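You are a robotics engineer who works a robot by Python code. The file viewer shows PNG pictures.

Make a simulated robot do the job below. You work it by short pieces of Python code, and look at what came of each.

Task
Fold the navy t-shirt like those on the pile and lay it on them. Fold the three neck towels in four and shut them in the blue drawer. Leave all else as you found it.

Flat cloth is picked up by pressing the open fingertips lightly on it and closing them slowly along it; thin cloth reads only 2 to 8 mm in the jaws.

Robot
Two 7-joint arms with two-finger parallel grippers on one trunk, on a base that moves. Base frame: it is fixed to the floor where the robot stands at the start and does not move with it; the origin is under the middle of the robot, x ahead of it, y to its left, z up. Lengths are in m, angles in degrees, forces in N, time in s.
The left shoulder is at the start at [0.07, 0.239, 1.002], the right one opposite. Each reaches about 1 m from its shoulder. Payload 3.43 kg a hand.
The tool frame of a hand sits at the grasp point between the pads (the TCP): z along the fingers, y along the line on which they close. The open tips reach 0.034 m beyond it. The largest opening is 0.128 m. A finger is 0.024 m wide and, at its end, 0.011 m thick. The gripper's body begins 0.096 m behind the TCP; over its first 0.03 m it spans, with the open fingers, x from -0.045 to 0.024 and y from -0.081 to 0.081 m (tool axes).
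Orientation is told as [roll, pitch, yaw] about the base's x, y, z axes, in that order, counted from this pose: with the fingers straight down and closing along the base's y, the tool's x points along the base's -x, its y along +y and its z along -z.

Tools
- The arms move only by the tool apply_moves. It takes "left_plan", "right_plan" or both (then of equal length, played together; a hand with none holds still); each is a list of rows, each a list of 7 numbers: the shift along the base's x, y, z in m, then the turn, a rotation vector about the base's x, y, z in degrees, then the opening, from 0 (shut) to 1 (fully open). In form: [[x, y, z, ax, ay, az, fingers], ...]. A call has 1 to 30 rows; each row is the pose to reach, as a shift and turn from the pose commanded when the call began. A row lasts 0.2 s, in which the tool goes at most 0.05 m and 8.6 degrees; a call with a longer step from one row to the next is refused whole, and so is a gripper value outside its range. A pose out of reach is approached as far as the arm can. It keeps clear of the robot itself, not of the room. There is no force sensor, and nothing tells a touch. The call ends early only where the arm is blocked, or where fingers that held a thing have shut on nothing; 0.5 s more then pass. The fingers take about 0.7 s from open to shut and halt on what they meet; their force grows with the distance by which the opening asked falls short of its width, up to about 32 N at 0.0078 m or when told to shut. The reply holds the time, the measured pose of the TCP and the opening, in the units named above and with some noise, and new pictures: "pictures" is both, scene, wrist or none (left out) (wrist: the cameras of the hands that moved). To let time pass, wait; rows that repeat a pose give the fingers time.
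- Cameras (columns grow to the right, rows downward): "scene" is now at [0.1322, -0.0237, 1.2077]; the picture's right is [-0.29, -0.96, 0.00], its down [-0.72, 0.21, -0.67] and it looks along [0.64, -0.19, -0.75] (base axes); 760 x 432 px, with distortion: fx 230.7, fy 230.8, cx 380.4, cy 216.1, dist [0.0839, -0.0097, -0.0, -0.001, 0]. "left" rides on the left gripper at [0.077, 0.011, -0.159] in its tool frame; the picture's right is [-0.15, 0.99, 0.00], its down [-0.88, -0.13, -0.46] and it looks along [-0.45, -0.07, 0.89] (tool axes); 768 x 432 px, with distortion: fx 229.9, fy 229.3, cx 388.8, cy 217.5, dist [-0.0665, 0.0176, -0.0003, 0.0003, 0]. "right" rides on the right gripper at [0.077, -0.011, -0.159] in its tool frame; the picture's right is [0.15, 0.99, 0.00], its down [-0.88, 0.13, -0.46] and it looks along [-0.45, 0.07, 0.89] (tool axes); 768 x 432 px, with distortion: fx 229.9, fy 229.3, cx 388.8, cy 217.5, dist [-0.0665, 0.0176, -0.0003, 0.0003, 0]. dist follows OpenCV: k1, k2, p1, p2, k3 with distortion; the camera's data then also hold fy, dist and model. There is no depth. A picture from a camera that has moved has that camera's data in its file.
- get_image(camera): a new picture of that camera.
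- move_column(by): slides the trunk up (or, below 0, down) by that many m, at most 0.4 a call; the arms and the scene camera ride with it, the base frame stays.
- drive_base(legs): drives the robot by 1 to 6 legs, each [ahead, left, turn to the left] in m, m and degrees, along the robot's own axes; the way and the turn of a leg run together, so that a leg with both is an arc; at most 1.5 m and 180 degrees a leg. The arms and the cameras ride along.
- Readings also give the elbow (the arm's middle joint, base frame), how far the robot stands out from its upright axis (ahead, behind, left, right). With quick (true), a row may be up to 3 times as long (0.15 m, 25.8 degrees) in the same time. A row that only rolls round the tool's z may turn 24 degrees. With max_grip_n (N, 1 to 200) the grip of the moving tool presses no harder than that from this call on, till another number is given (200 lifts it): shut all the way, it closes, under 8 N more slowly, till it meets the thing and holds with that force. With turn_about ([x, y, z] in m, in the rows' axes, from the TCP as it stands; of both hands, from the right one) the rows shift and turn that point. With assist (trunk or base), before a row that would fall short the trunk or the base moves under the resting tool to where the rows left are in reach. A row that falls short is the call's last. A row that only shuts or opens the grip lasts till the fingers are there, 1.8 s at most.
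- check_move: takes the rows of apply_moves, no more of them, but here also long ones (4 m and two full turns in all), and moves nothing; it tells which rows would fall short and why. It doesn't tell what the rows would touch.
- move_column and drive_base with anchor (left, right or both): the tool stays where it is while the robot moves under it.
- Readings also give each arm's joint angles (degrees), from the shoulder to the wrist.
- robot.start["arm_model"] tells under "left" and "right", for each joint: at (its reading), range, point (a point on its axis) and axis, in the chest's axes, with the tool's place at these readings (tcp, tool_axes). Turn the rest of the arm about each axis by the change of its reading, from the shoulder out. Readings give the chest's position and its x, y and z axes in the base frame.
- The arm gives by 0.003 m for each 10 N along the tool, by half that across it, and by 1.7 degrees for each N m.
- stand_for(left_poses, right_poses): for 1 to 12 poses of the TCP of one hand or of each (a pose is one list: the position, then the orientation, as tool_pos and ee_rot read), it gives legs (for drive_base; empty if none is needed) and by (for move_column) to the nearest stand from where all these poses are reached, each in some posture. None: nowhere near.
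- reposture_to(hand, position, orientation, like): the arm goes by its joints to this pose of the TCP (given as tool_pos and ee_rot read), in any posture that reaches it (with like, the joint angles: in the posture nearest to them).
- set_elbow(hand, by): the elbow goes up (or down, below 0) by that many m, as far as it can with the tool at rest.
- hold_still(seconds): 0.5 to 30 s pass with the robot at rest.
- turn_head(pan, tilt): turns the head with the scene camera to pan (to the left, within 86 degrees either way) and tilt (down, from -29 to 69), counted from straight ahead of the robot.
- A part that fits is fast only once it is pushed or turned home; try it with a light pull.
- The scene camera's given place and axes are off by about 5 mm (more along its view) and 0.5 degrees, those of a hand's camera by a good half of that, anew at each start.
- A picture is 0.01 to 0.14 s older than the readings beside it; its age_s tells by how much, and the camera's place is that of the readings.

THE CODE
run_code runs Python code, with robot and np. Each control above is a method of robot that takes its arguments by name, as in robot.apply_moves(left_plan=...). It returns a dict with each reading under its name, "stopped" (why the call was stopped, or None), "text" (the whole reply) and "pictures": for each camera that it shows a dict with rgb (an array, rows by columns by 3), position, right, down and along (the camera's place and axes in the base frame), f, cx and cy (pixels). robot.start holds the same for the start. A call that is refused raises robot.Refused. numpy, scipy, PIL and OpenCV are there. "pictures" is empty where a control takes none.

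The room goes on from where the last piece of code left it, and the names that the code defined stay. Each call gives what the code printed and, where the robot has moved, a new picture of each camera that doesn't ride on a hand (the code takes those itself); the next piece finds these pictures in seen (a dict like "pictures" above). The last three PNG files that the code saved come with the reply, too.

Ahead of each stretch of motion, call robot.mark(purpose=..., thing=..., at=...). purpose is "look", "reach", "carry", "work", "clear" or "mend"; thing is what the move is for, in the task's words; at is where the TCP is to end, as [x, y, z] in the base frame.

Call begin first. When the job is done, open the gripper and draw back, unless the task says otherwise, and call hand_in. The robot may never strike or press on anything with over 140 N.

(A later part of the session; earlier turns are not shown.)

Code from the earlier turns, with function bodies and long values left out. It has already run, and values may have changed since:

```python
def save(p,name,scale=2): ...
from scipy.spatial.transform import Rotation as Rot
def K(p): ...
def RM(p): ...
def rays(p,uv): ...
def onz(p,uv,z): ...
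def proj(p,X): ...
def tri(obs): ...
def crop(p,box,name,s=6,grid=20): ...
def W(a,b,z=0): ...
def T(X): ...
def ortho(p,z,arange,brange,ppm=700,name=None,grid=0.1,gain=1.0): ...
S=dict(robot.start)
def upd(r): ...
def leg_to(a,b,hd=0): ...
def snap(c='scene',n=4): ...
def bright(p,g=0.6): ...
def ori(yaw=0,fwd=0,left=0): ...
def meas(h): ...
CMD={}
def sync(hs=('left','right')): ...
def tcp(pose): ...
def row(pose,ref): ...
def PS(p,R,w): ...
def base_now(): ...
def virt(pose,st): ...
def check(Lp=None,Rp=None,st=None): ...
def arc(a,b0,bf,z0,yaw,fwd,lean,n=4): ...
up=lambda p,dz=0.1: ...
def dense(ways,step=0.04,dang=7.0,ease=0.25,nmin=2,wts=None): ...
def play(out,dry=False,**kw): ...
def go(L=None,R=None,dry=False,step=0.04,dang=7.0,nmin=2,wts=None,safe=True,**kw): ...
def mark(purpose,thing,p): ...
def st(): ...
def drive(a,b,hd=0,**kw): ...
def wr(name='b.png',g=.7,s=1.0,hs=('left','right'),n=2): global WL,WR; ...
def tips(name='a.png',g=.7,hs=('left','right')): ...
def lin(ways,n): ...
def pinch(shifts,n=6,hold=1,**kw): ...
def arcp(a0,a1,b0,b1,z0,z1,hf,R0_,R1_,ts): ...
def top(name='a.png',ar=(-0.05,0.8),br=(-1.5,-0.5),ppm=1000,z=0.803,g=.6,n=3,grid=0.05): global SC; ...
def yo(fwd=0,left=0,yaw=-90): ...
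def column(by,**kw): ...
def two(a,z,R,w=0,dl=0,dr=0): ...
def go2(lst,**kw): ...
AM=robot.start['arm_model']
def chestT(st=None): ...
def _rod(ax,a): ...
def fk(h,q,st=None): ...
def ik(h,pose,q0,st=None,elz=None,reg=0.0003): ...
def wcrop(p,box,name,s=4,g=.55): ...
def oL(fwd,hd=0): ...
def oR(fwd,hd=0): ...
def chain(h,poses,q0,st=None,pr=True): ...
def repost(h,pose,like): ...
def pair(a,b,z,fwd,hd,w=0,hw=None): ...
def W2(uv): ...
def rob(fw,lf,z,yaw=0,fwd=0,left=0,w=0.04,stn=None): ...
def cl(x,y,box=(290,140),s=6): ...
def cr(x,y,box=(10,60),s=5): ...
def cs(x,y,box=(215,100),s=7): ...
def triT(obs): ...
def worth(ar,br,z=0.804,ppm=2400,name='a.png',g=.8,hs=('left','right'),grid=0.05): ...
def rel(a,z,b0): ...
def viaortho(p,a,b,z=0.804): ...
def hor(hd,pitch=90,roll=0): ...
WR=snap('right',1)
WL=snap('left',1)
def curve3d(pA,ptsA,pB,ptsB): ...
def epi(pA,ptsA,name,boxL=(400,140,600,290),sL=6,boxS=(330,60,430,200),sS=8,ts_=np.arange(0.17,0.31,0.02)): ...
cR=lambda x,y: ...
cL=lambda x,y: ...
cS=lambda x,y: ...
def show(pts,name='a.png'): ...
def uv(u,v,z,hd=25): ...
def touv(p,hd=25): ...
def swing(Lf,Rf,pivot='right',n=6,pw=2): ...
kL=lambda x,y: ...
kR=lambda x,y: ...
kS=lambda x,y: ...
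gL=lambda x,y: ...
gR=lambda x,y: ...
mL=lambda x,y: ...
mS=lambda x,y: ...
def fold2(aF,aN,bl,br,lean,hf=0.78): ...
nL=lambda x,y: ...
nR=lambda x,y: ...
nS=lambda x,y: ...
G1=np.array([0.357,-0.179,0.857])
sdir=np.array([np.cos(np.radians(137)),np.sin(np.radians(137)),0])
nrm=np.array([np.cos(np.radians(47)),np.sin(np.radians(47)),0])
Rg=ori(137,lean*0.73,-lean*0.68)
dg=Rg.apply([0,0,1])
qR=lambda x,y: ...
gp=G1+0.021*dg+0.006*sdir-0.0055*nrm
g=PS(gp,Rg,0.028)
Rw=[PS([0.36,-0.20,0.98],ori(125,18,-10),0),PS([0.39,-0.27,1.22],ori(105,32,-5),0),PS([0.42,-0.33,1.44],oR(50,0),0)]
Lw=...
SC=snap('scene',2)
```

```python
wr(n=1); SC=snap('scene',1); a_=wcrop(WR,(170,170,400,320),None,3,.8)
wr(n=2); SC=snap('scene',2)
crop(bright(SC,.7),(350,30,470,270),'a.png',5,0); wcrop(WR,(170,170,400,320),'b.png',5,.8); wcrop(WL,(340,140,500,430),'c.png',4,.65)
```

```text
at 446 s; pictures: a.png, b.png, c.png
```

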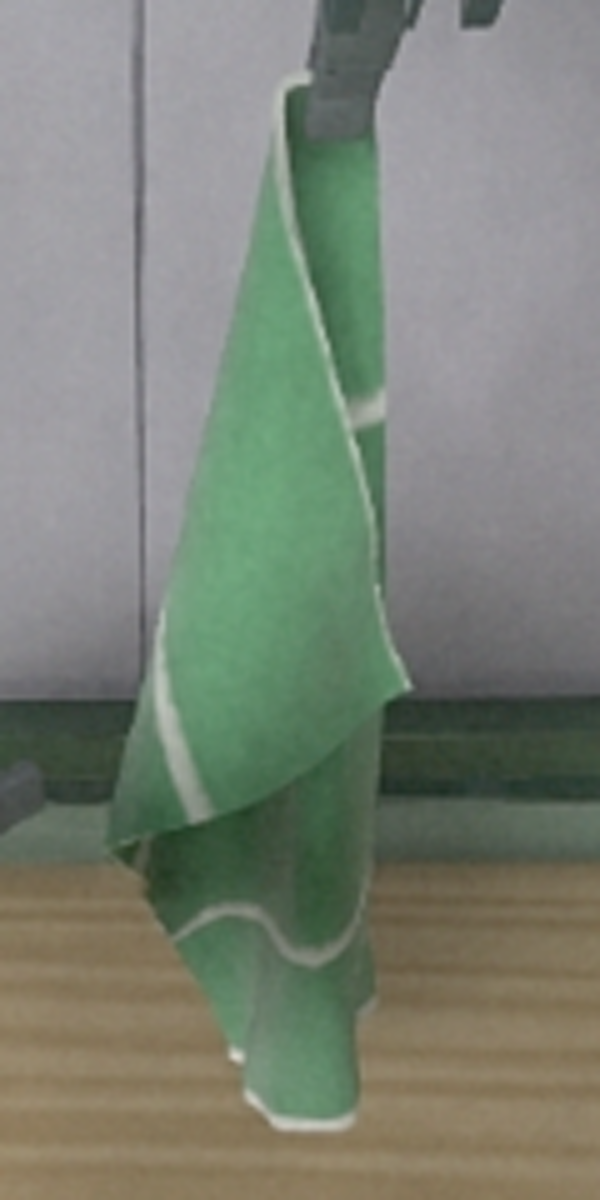

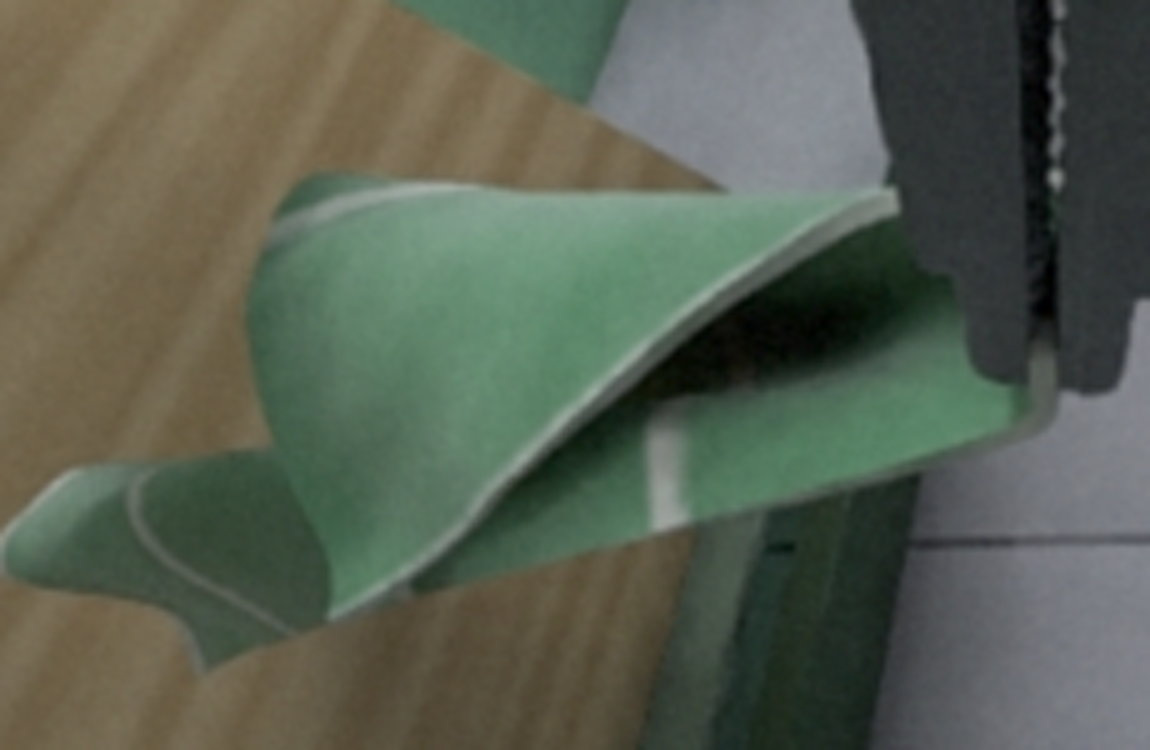

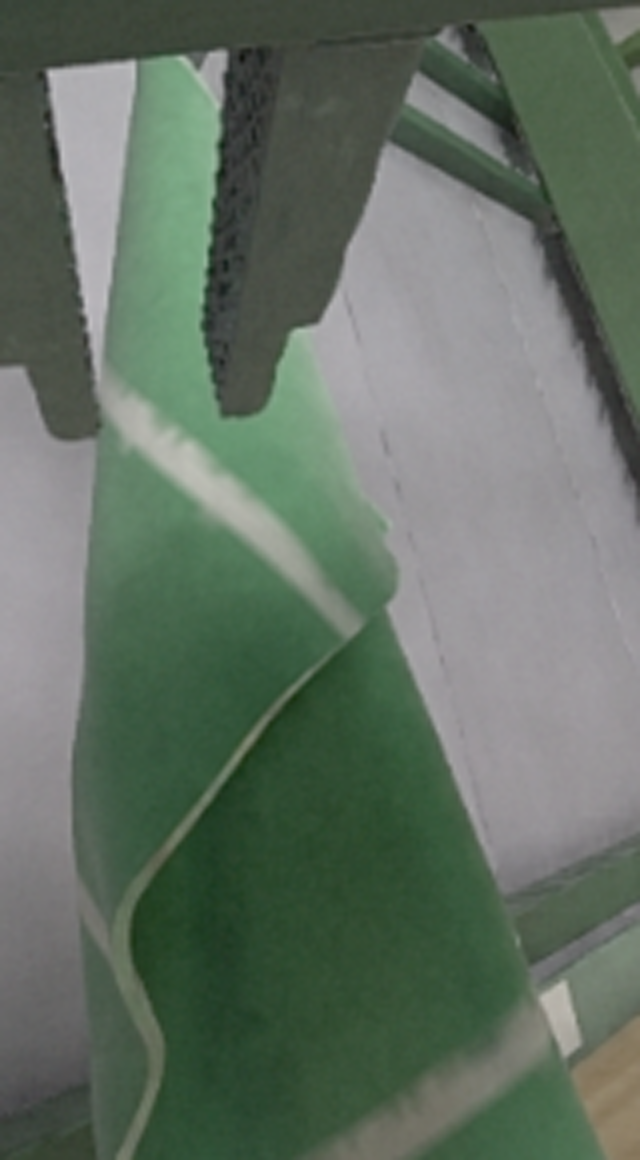

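```python
rS=lambda x,y: cs(x,y,(350,30),5); rR=lambda x,y: cl(x,y,(170,170),5); rL=lambda x,y: cl(x,y,(340,140),4)
print('G2',triT([(SC,rS(410,687)),(WR,rR(333,614)),(WL,rL(387,526))]),triT([(WR,rR(333,614)),(WL,rL(387,526))]))
eR=[rR(*q) for q in ((333,614),(400,580),(460,530),(510,470),(600,395),(700,310),(800,240),(890,195))]
eS=[rS(*q) for q in ((410,687),(385,630),(375,570),(365,490),(345,410),(315,300),(287,200),(282,90))]
print(curve3d(SC,eS,WR,eR).round(3))
bR=[rR(*q) for q in ((333,614),(325,550),(295,490),(262,410),(248,320),(265,245))]
bS=[rS(*q) for q in ((385,703),(340,738),(290,785),(240,812),(200,824))]
print(curve3d(SC,bS,WR,bR).round(3))
print('stripe end',triT([(SC,rS(200,824)),(WR,rR(268,240)),(WL,rL(355,630))]))
print('G1 long edge stripe',triT([(SC,rS(385,405)),(WR,rR(672,522))]))
```

```text
G2 (array([ 0.4019, -0.3955,  1.2022]), [-1.7, -0.4, 0.2, -2.3, -1.6, 0.0]) (array([ 0.4018, -0.3921,  1.2019]), [-0.6, 0.2, -0.5, -0.0])
[[ 0.399 -0.396  1.204  4.184]
 [ 0.403 -0.383  1.233  0.142]
 [ 0.4   -0.373  1.267  0.043]
 [ 0.39  -0.361  1.309  0.021]
 [ 0.388 -0.347  1.344  0.067]
 [ 0.386 -0.33   1.386  0.213]
 [ 0.39  -0.316  1.419  0.01 ]
 [ 0.38  -0.318  1.447 22.83 ]]
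[[ 0.403 -0.389  1.191  0.024]
 [ 0.389 -0.364  1.178  0.04 ]
 [ 0.371 -0.337  1.161  0.011]
 [ 0.358 -0.31   1.152  0.058]
 [ 0.355 -0.289  1.147  0.053]]
stripe end (array([ 0.3532, -0.2865,  1.1516]), [-0.9, -1.1, 0.4, -0.5, -2.4, -1.4])
G1 long edge stripe (array([ 0.417 , -0.3668,  1.3376]), [-1.3, -0.6, 1.9, -2.4])
at 446 s; pictures: none, as the robot has not moved
```

```python
Rf=PS([0.46,-0.37,1.44],hor(-32,50,20),0)
Lf=PS([0.325,-0.30,1.212],hor(-12,90,0),0.024)
go([Lf],[Rf],dry=True,dang=5)
print(np.degrees((Rf[1]*CMD['right'][1].inv()).as_rotvec()))
```

```text
19 rows: every row is in reach
[ 54.2053 -15.5431 -74.4609]
at 446 s; pictures: scene
```

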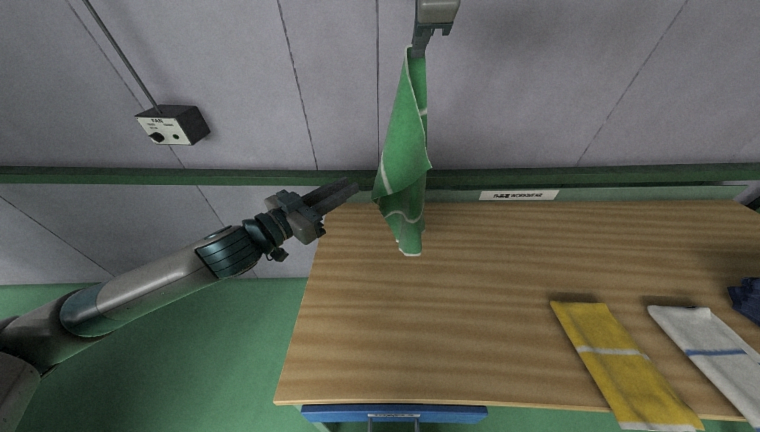

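```python
mark('reach','green neck towel',Lf)
go([Lf],[Rf],dang=5); robot.hold_still(seconds=2.0); st()
wr(n=1); SC=snap('scene',1)
crop(bright(SC,.7),(350,30,470,270),'a.png',5,0)
```

```text
left tip [ 0.3254 -0.2989  1.2119] cmd-meas mm [-0.4 -1.1  0.1] dir [ 0.98 -0.21 -0.  ] w 0.0252 j [43.2, 10.0, -62.5, 136.0, -29.2, -91.3, 48.9]
right tip [ 0.4604 -0.3693  1.4404] cmd-meas mm [-0.4 -0.7 -0.4] dir [ 0.65 -0.41 -0.64] w 0.0027 j [127.2, 11.3, -97.8, 79.9, 75.1, -101.8, 71.2]
base [-0.283 -0.266  0.     1.304] t 451.5 stopped None
at 455 s; pictures: scene, b.png, a.png
```

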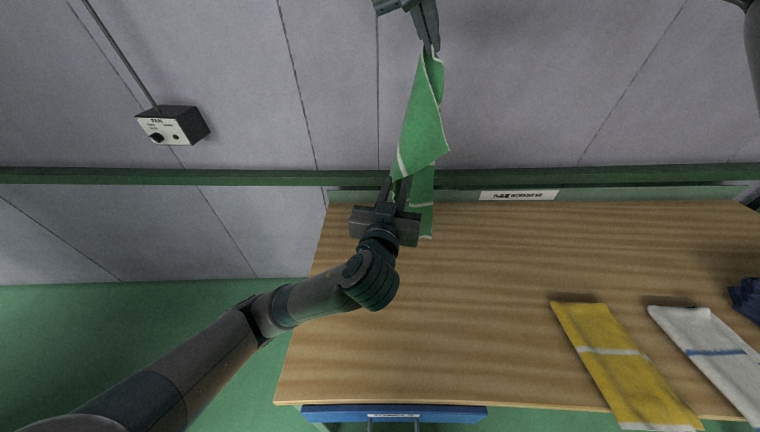

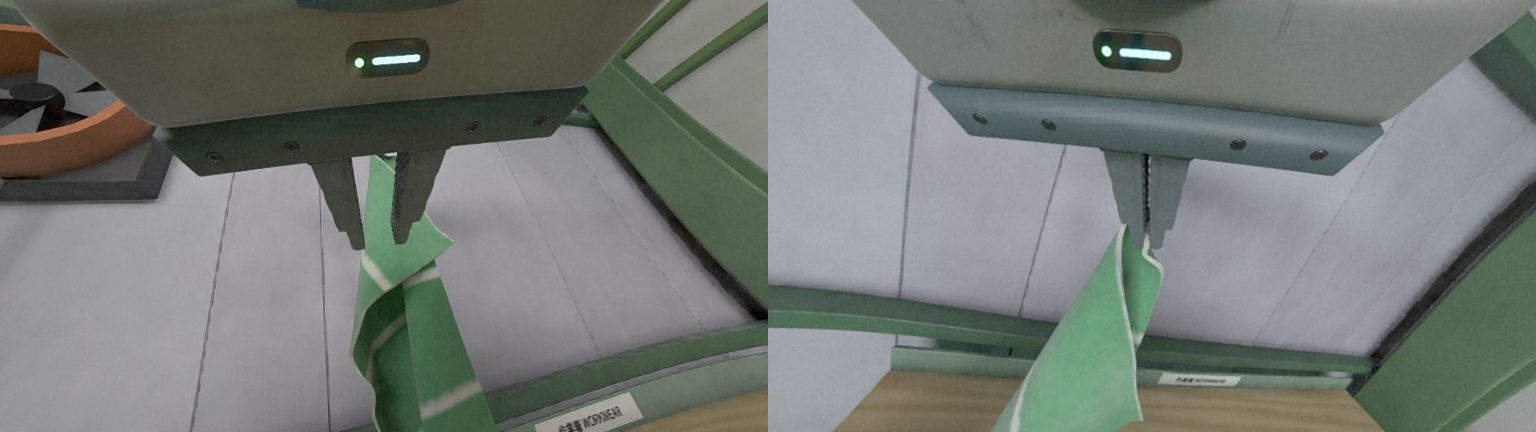

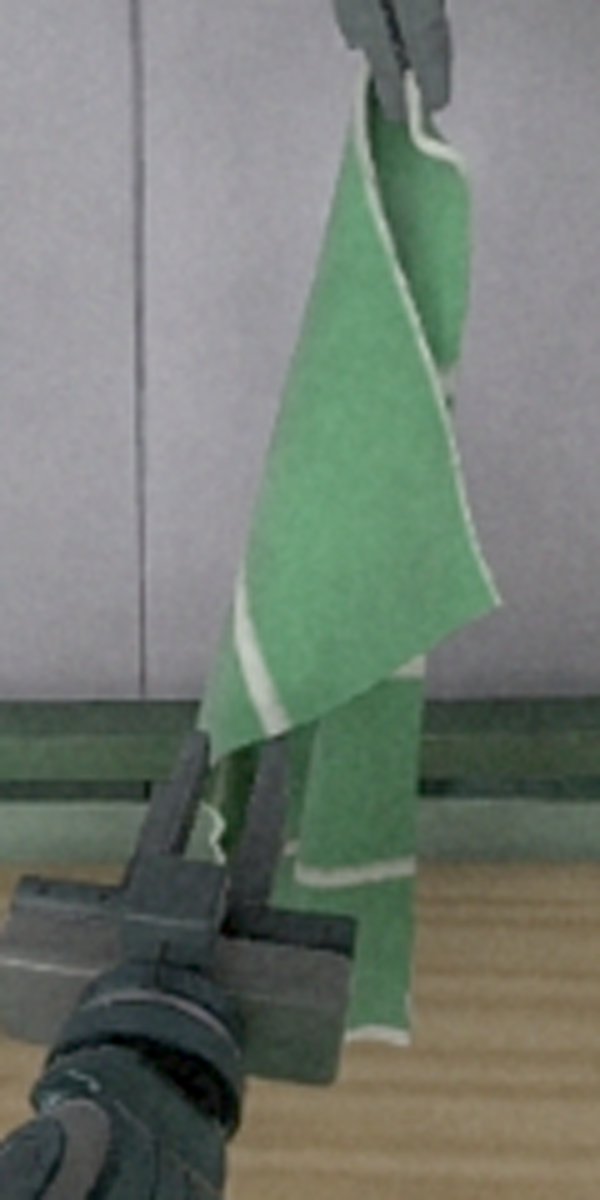

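```python
wr(n=2); SC=snap('scene',2)
crop(bright(SC,.7),(350,30,470,270),'a.png',5,0); wcrop(WR,(220,200,420,432),'b.png',4,.8); wcrop(WL,(340,140,500,430),'c.png',4,.65)
```

```text
at 455 s; pictures: a.png, b.png, c.png
```

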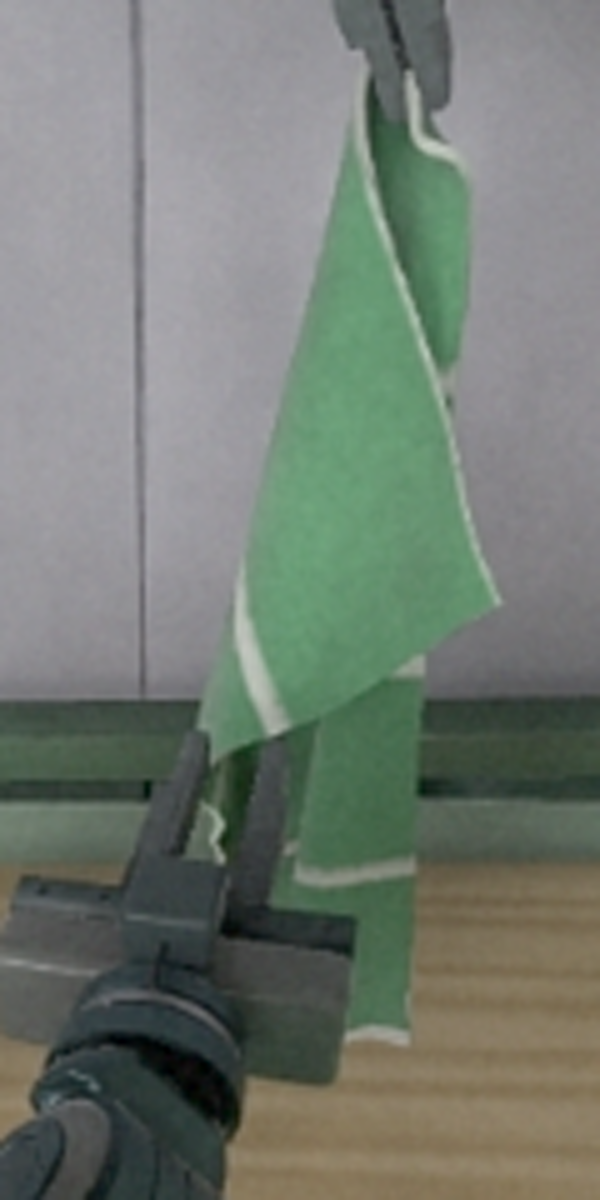

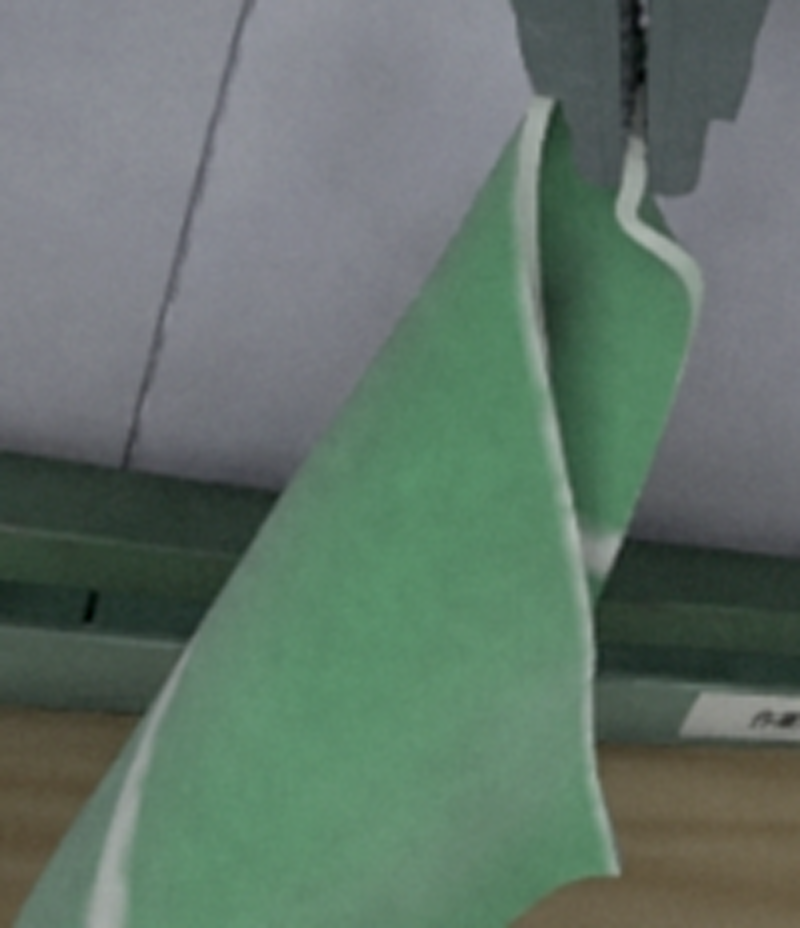

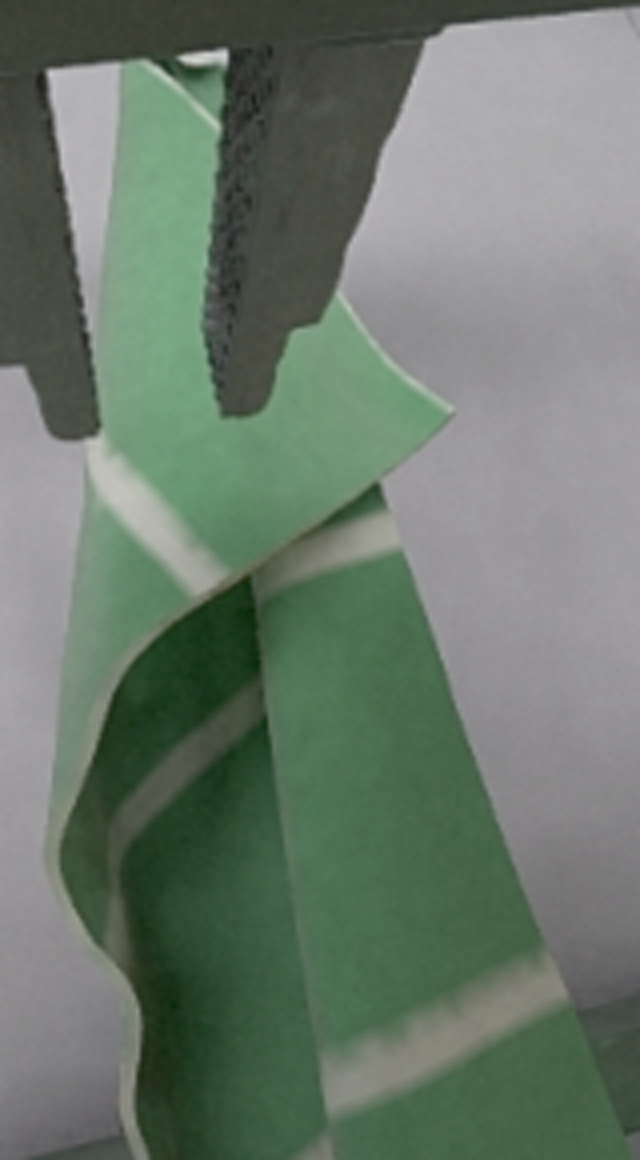

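```python
rR=lambda x,y: cl(x,y,(220,200),4)
G2,e=triT([(WR,rR(617,875)),(WL,rL(455,410))]); print('G2',G2,e,triT([(WR,rR(617,875)),(WL,rL(455,410)),(SC,rS(500,603))]))
eR=[rR(*q) for q in ((617,875),(600,820),(590,750),(588,660),(578,560),(555,440),(530,320),(527,200))]
E=curve3d(WL,[rL(*q) for q in ((430,395),(400,370),(370,338),(340,295))],WR,eR); print(E.round(3))
bS=[rS(*q) for q in ((500,603),(450,632),(400,665),(340,708),(280,733),(215,765))]
B=curve3d(WL,[rL(*q) for q in ((425,442),(385,476),(330,518),(270,555),(215,590))],SC,bS); print(B.round(3))
bR=[rR(*q) for q in ((617,875),(580,880),(545,897),(510,925))]
print(curve3d(WL,[rL(*q) for q in ((425,442),(385,476))],WR,bR).round(3))
```

```text
G2 [ 0.4254 -0.4387  1.2342] [0.8, 0.5, -0.7, 0.3] (array([ 0.4263, -0.4417,  1.2349]), [-1.7, 1.9, -2.0, 0.6, -1.8, 0.5])
[[ 0.432 -0.433  1.243  0.021]
 [ 0.437 -0.426  1.256  0.032]
 [ 0.441 -0.42   1.272  0.057]
 [ 0.441 -0.412  1.291  0.087]]
[[ 0.419 -0.418  1.221  0.006]
 [ 0.412 -0.395  1.208  0.012]
 [ 0.397 -0.365  1.193  0.046]
 [ 0.394 -0.343  1.183  0.032]
 [ 0.392 -0.324  1.175  0.048]]
[[ 0.425 -0.421  1.223  0.014]
 [ 0.426 -0.409  1.213  7.592]]
at 455 s; pictures: none, as the robot has not moved
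```

```python
d=rays(SC,rS(405,1040))[0]
for t in np.arange(0.8,1.02,0.04): print(T(SC['position']+d*t).round(3))
crop(bright(SC,.8),(370,180,480,280),'a.png',9,0)
print(np.array(AM['right']['range']), S.keys())
for cz in (1.40,1.46,1.52):
    for pose in (PS([0.36,-0.36,1.44],hor(-90,15,90),0),PS([0.42,-0.36,1.44],hor(0,25,-30),0),PS([0.42,-0.36,1.44],hor(0,10,-30),0)):
        q,e,el=ik('right',pose,[127,11,-98,80,75,-101,71],st=(-0.283,-0.266,0,cz)); print(cz,q.round(),round(e,3))
```

```text
[ 0.387 -0.434  0.942]
[ 0.413 -0.443  0.913]
[ 0.44  -0.451  0.884]
[ 0.466 -0.46   0.855]
[ 0.493 -0.468  0.826]
[ 0.519 -0.477  0.798]
[[ -66.  170.]
 [ -23.  147.]
 [-147.  147.]
 [   2.  144.]
 [-164.  164.]
 [-115.  115.]
 [-172.  172.]] dict_keys(['stopped', 'text', 'time_s', 'left_tool_pos', 'left_ee_rot', 'left_gripper_width', 'left_joint angles', 'left_elbow', 'right_tool_pos', 'right_ee_rot', 'right_gripper_width', 'right_joint angles', 'right_elbow', 'trunk travel left (down, up)', 'robot x, y, heading', 'stands out', 'chest position', 'chest axes', 'head pan, tilt', 'pictures', 'arm_model', "left joints allow a turn about the tool's z of", "right joints allow a turn about the tool's z of"])
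1.4 [ 120.   10.  -95.   65.  108. -115.   54.] 0.0
1.4 [117.  23. -88.  86.  92. -93.  93.] 0.0
1.4 [ 116.   17.  -87.   67.  101. -103.   82.] 0.0
1.46 [ 113.   13.  -91.   73.  103. -113.   60.] 0.0
1.46 [113.  25. -90.  92.  89. -89.  97.] 0.0
1.46 [112.  19. -89.  74. 100. -98.  86.] 0.0
1.52 [ 110.   14.  -94.   78.  102. -108.   63.] 0.0
1.52 [109.  26. -92.  96.  84. -86. 100.] 0.0
1.52 [108.  21. -91.  80.  97. -93.  89.] 0.0
at 455 s; pictures: a.png
```

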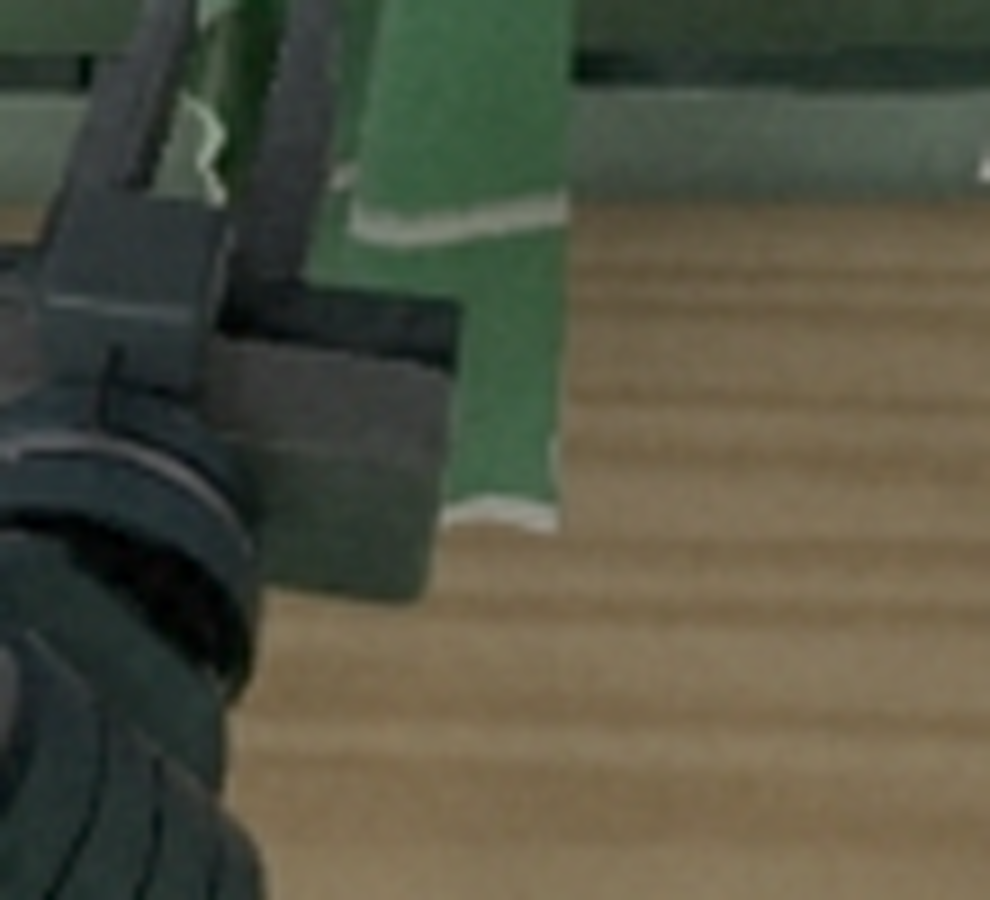

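```python
print(S['trunk travel left (down, up)'])
Lp=PS([0.30,-0.29,1.21],hor(-20,90,0),0.024)
for cz in (1.304,1.35,1.40):
    for a_,ln in ((0.43,12),(0.43,20),(0.40,12),(0.45,10)):
        Rf=PS([a_,-0.37,1.435],ori(-25,ln,0),0)
        out=dense({'left':[CMD['left'],Lp],'right':[CMD['right'],Rf]},0.04,7)
        print(cz,a_,ln,check(out['left'],out['right'],(-0.283,-0.266,0,cz))['text'][:140])
```

```text
[-0.785, 0.155]
1.304 0.43 12 every row is in reach
1.304 0.43 20 every row is in reach
1.304 0.4 12 every row is in reach
1.304 0.45 10 every row is in reach
1.35 0.43 12 every row is in reach
1.35 0.43 20 every row is in reach
1.35 0.4 12 every row is in reach
1.35 0.45 10 every row is in reach
1.4 0.43 12 every row is in reach
1.4 0.43 20 every row is in reach
1.4 0.4 12 every row is in reach
1.4 0.45 10 every row is in reach
at 455 s; pictures: scene
```

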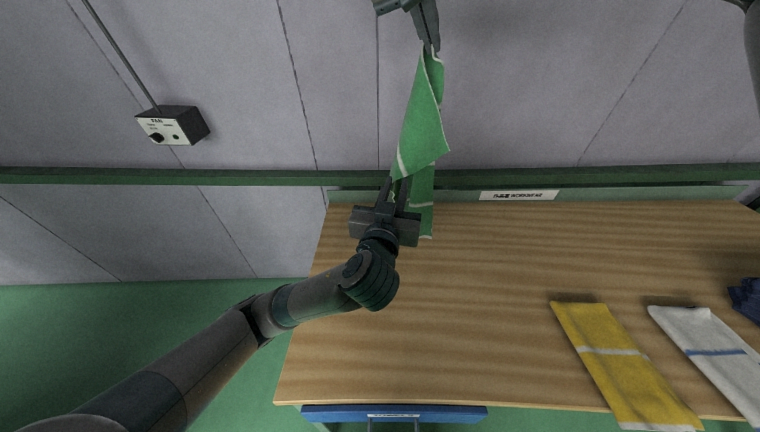

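```python
Rf=PS([0.44,-0.37,1.44],ori(-22,10,0),0); Lp=PS([0.305,-0.29,1.21],hor(-18,90,0),0.024)
mark('mend','green neck towel',Rf)
go([Lp],[Rf],dang=4); robot.hold_still(seconds=2.0); st()
wr(n=1); SC=snap('scene',1)
crop(bright(SC,.7),(350,30,470,270),'a.png',5,0)
```

```text
left tip [ 0.305  -0.2888  1.2099] cmd-meas mm [ 0.  -1.2  0.1] dir [ 0.95 -0.31 -0.  ] w 0.0252 j [42.1, 14.8, -61.4, 141.5, -23.7, -87.6, 49.0]
right tip [ 0.4405 -0.3696  1.4408] cmd-meas mm [-0.5 -0.4 -0.8] dir [ 0.17  0.   -0.99] w 0.0027 j [123.8, 8.2, -89.3, 42.8, 103.6, -109.7, 59.1]
base [-0.283 -0.266  0.     1.304] t 457.8 stopped None
at 462 s; pictures: scene, b.png, a.png
```

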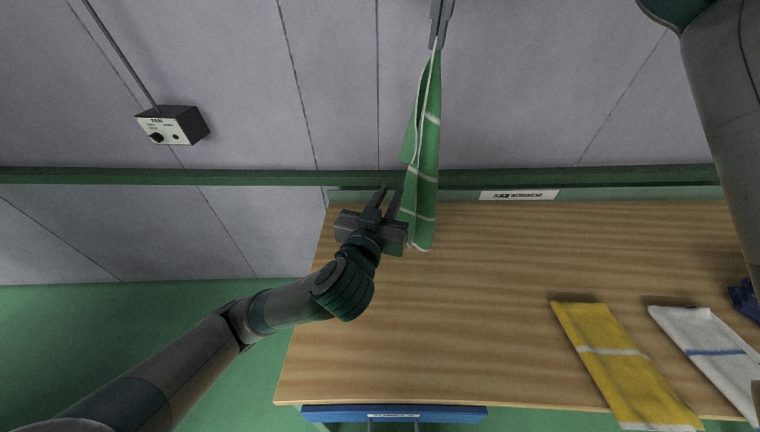

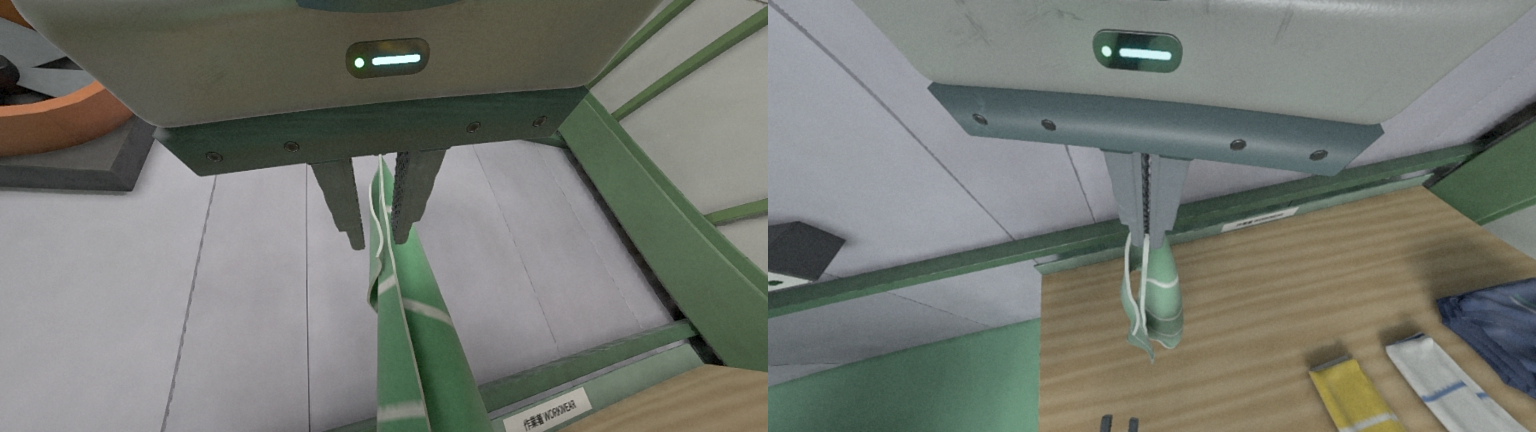

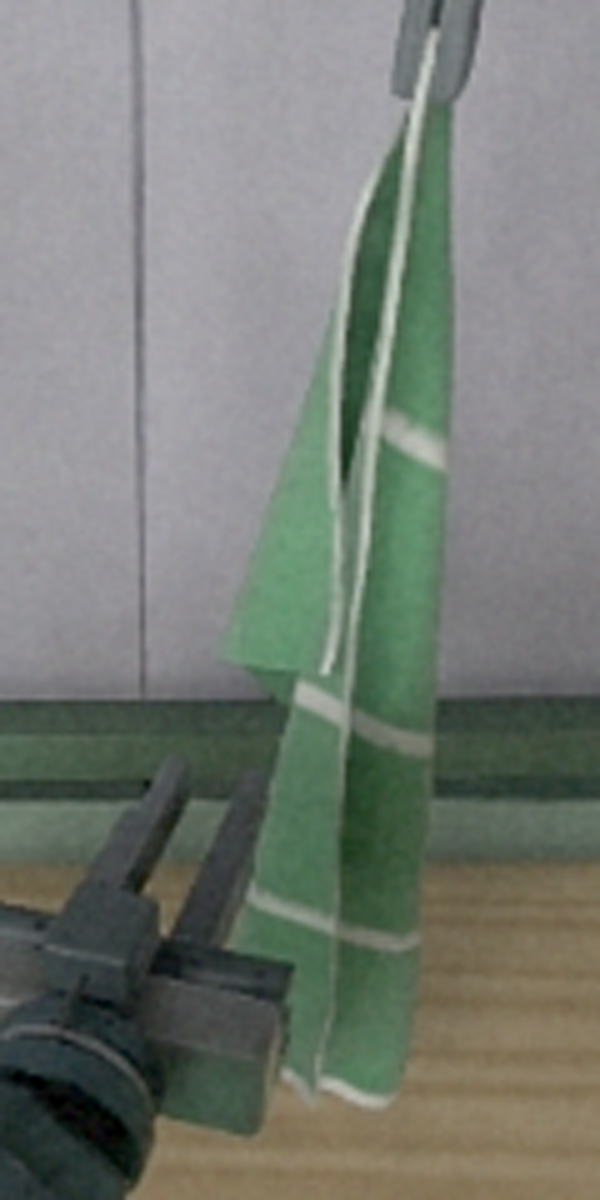

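```python
wr(n=3); SC=snap('scene',3)
crop(bright(SC,.7),(385,80,455,200),'a.png',9,0); wcrop(WR,(330,220,440,380),'b.png',7,.8); wcrop(WL,(340,180,440,330),'c.png',7,.65)
```

```text
at 468 s; pictures: a.png, b.png, c.png
```

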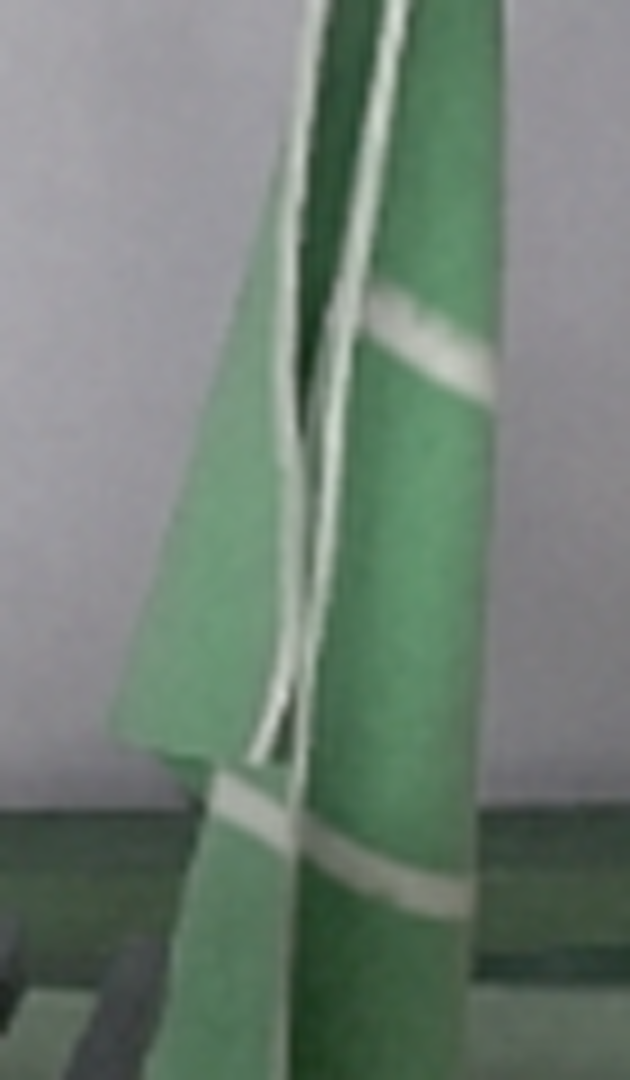

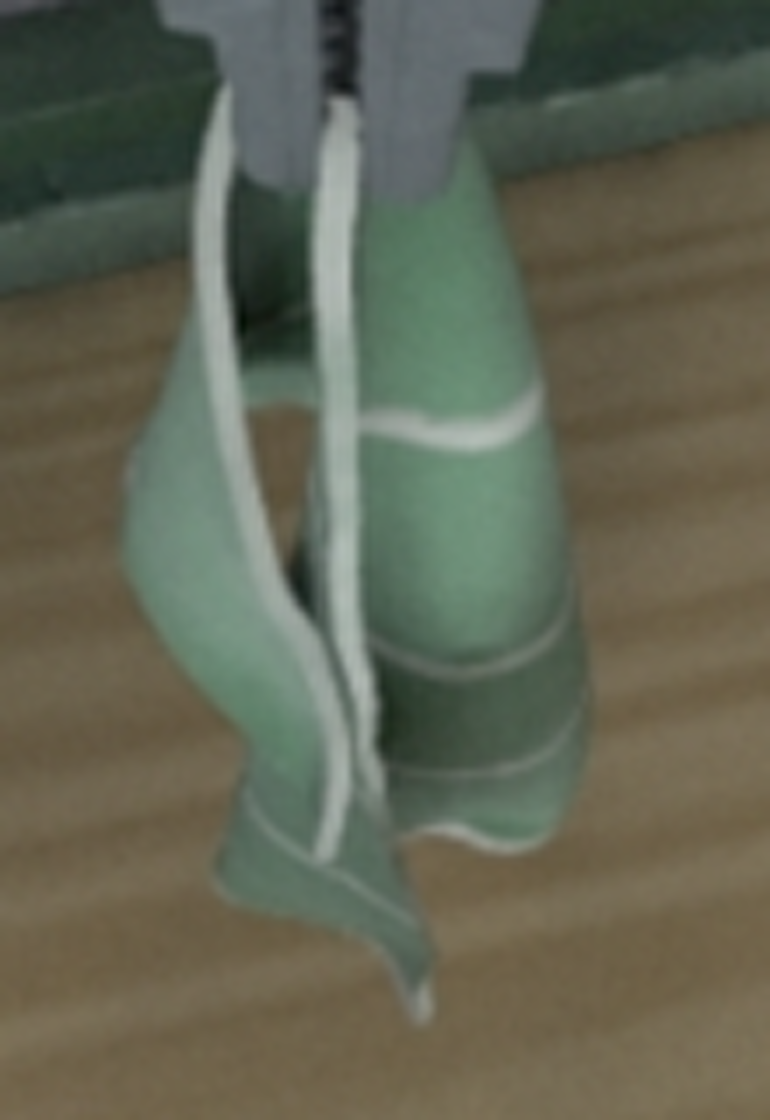

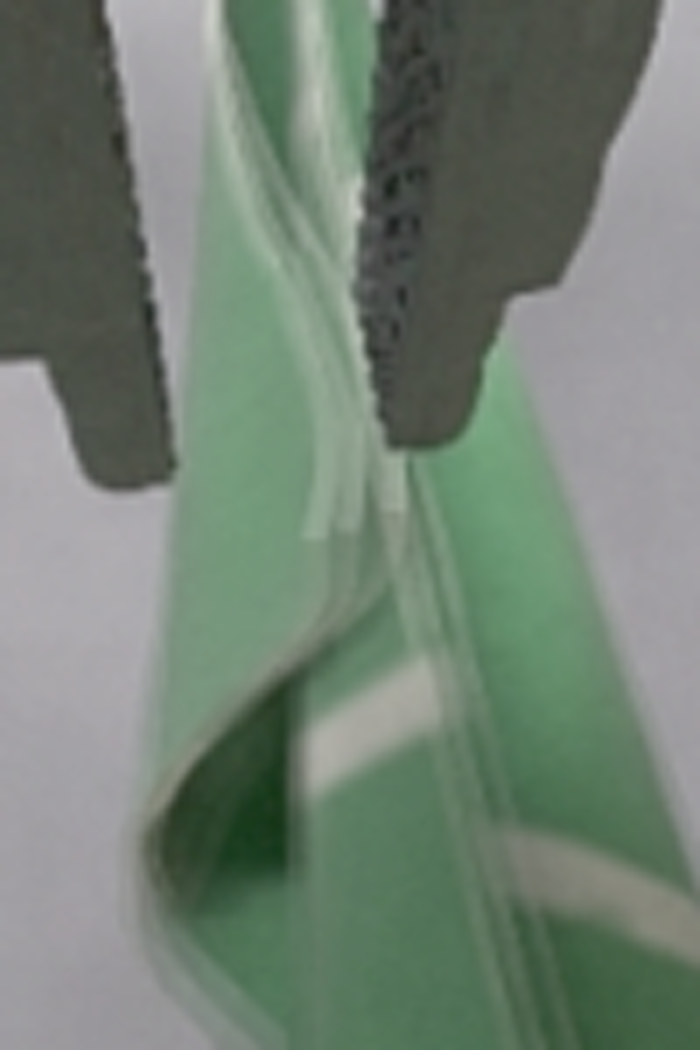

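```python
wr(n=3); SC=snap('scene',3)
crop(bright(SC,.7),(385,80,455,200),'a.png',9,0); wcrop(WR,(330,220,440,380),'b.png',7,.8); wcrop(WL,(340,180,440,330),'c.png',7,.65)
```

```text
at 468 s; pictures: a.png, b.png, c.png
```

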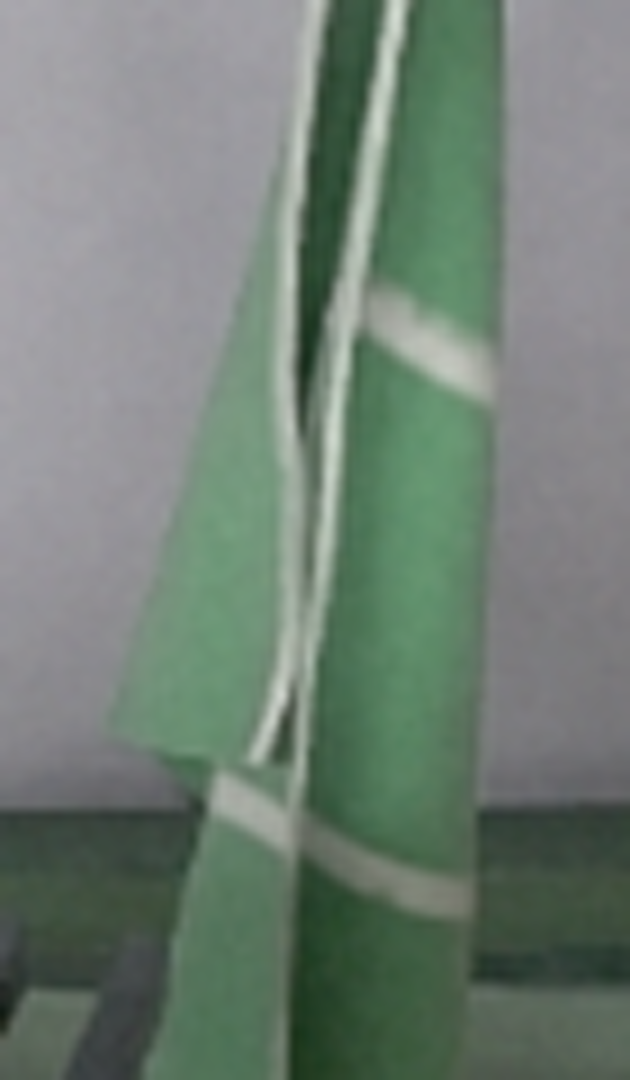

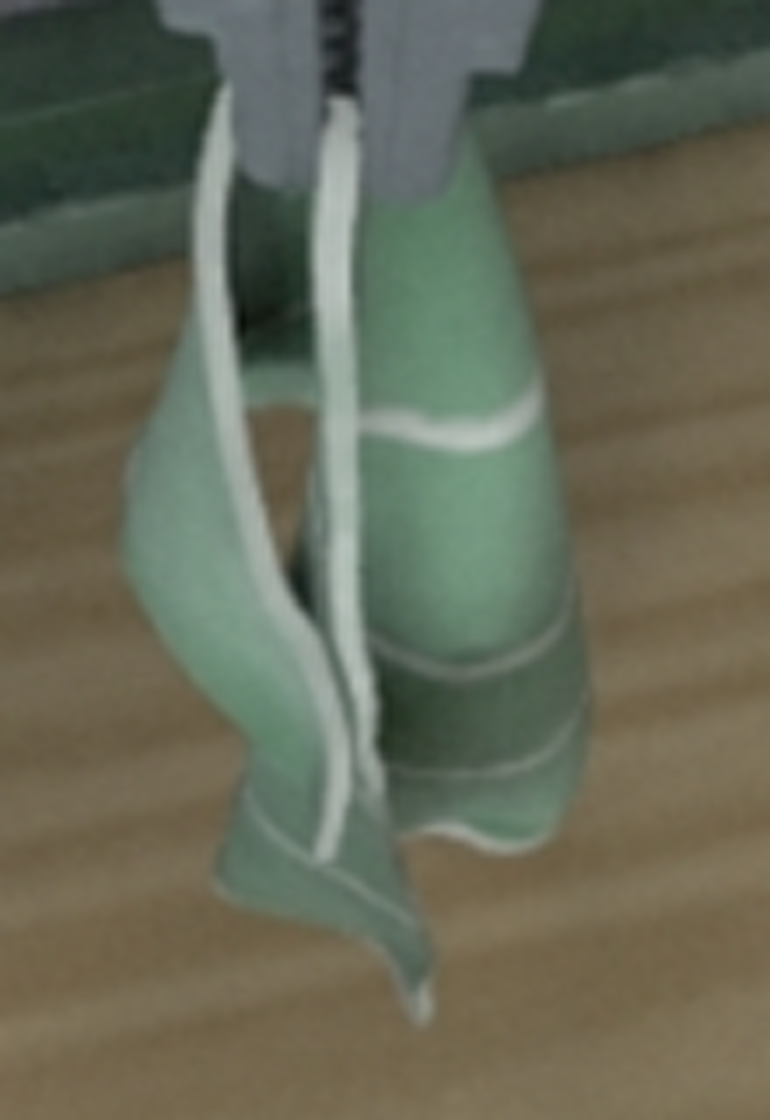

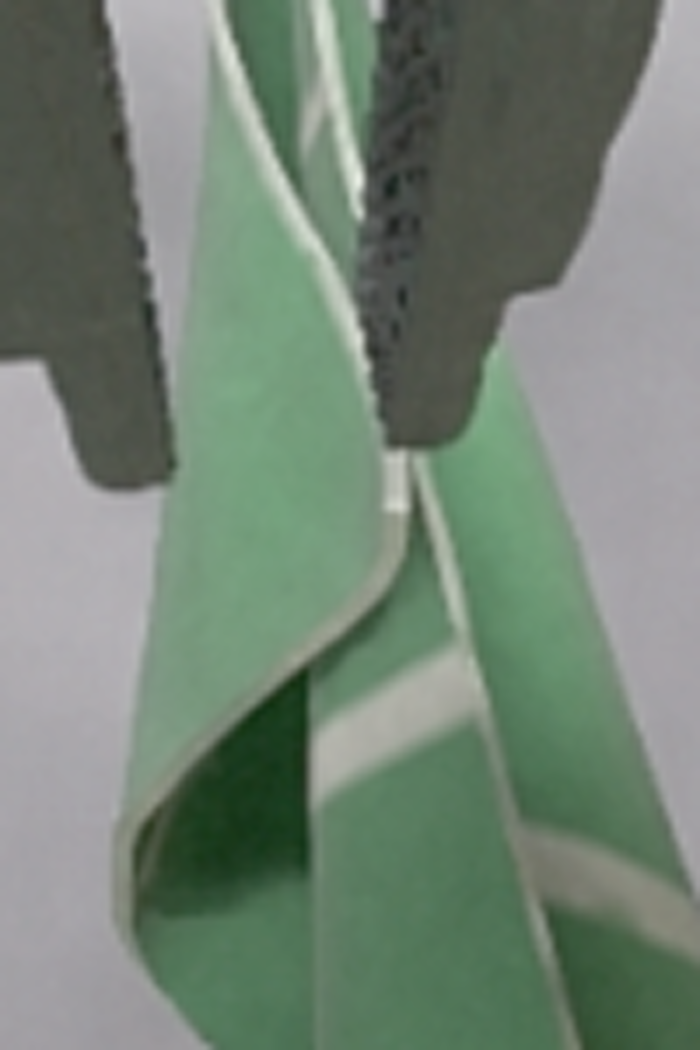

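```python
sS=lambda x,y: cs(x,y,(385,80),9); sR_=lambda x,y: cl(x,y,(330,220),7); sL=lambda x,y: cl(x,y,(340,180),7)
G2,e=triT([(WR,sR_(323,862)),(WL,sL(395,512))]); print('G2',G2,e,triT([(WR,sR_(323,862)),(WL,sL(395,512)),(SC,sS(255,763))]))
eR=[sR_(*q) for q in ((323,862),(335,810),(340,760),(328,690),(300,620),(265,560),(235,450),(215,330))]
print(curve3d(WL,[sL(*q) for q in ((394,470),(380,410),(360,340),(325,265),(280,190),(240,90))],WR,eR).round(3))
bR=[sR_(*q) for q in ((323,862),(305,810),(280,770),(240,735),(190,670),(150,600),(125,550))]
print('bottom',curve3d(WL,[sL(*q) for q in ((397,545),(380,595),(330,645),(260,700),(190,770),(130,830))],WR,bR).round(3))
print('stripe2 on G1 edge',triT([(WL,sL(475,665)),(SC,sS(295,835))]),triT([(WL,sL(475,665)),(WR,sR_(372,760))]))
print('stripe2 left sil',triT([(WL,sL(312,765)),(SC,sS(215,790))]))
print('stripe1 on G1 edge',triT([(WL,sL(325,75)),(SC,sS(350,305)),(WR,sR_(345,420))]))
```

```text
G2 [ 0.3848 -0.3409  1.218 ] [1.1, 0.3, -1.4, 0.1] (array([ 0.3852, -0.3435,  1.2188]), [-0.4, 1.1, -3.0, 0.7, -1.8, 0.1])
[[ 0.409 -0.352  1.234  0.004]
 [ 0.41  -0.352  1.248  0.011]
 [ 0.413 -0.351  1.265  0.03 ]
 [ 0.419 -0.349  1.287  0.038]
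 [ 0.429 -0.345  1.311  0.01 ]
 [ 0.444 -0.346  1.348  0.018]]
bottom [[ 0.392 -0.341  1.214  0.037]
 [ 0.4   -0.34   1.207  0.008]
 [ 0.412 -0.333  1.201  0.015]
 [ 0.429 -0.324  1.195  0.043]
 [ 0.452 -0.314  1.186  0.022]
 [ 0.476 -0.307  1.179  0.138]]
stripe2 on G1 edge (array([ 0.3976, -0.3602,  1.1904]), [-3.4, -0.6, -1.5, -0.8]) (array([ 0.406 , -0.3591,  1.1933]), [0.4, -0.1, -0.3, -0.0])
stripe2 left sil (array([ 0.4381, -0.3405,  1.1816]), [-3.3, -0.5, -1.5, -0.7])
stripe1 on G1 edge (array([ 0.4304, -0.3643,  1.3362]), [-1.5, -4.4, -0.5, -4.8, -0.7, -5.9])
at 468 s; pictures: none, as the robot has not moved
```

```python
zt=np.array([0.90,-0.01,-0.43]); zt/=np.linalg.norm(zt); yt=np.array([0.14,0.96,0.22]); yt-=zt*(yt@zt); yt/=np.linalg.norm(yt); xt=np.cross(yt,zt)
Rl=Rot.from_matrix(np.c_[xt,yt,zt]); print(xt, np.degrees((Rl*CMD['left'][1].inv()).magnitude()))
gp=np.array([0.385,-0.3415,1.218])+0.019*zt-0.007*xt
way=[PS(gp-0.06*zt+0.006*yt,Rl,0.021),PS(gp-0.035*zt,Rl,0.021),PS(gp,Rl,0.021)]
print(gp)
mark('reach','green neck towel',way[-1])
go(L=way,step=0.015,dang=7)
wr(n=1); wcrop(WL,(340,180,440,330),'a.png',7,.65); wcrop(WR,(330,260,440,420),'b.png',7,.8)
```

```text
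[-0.4139  0.2603 -0.8723] 32.37469620250221
[ 0.405  -0.3435  1.2159]
Traceback (most recent call last):
  File "code161", line 7, in <module>
    go(L=way,step=0.015,dang=7)
    ~~^^^^^^^^^^^^^^^^^^^^^^^^^
  File "code10", line 50, in go
    if 'every row is in reach' not in c['text']: raise RuntimeError('%d rows: '%N+c['text'])
                                                 ^^^^^^^^^^^^^^^^^^^^^^^^^^^^^^^^^^^^^^^^^^^
RuntimeError: 13 rows: left hand would fall short: row 6, 7, 8 (row 6: the arm would meet the robot's body; short by 0.012 m and 3.0 degrees; another posture of the arm reaches the last pose; with assist the robot looks for a place from which the rows are in reach)
at 468 s; pictures: scene
```

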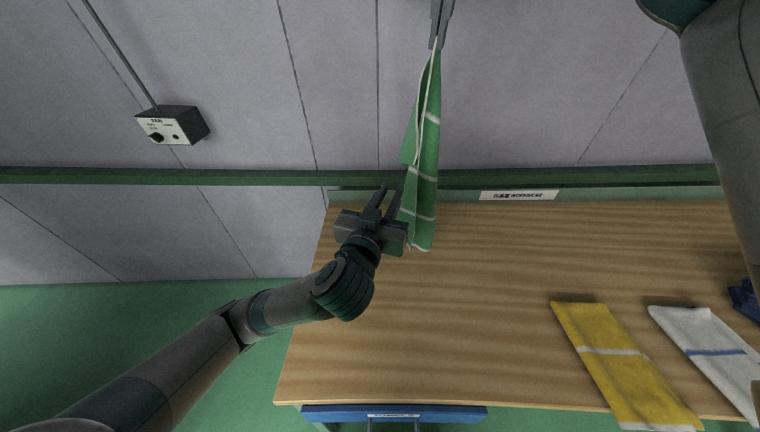

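```python
print(T(np.array(S['left_elbow'])))
for hd_ in (-6,-10,-14):
    Q=Rot.from_euler('z',hd_,degrees=True); R2=Q*Rl; z2=Q.apply(zt); y2=Q.apply(yt); x2=Q.apply(xt)
    gp=np.array([0.385,-0.3405,1.218])+0.019*z2-0.007*x2
    way=[PS(gp-0.05*z2+0.008*y2,R2,0.022),PS(gp-0.033*z2,R2,0.022),PS(gp,R2,0.022)]
    print(hd_,gp.round(4)); go(L=way,step=0.015,dang=7,dry=True)
```

```text
[0.0825 0.0562 1.002 ]
-6 [ 0.4047 -0.3446  1.2159]
11 rows: every row is in reach
-10 [ 0.4044 -0.346   1.2159]
11 rows: every row is in reach
-14 [ 0.404  -0.3473  1.2159]
11 rows: every row is in reach
at 468 s; pictures: scene
```

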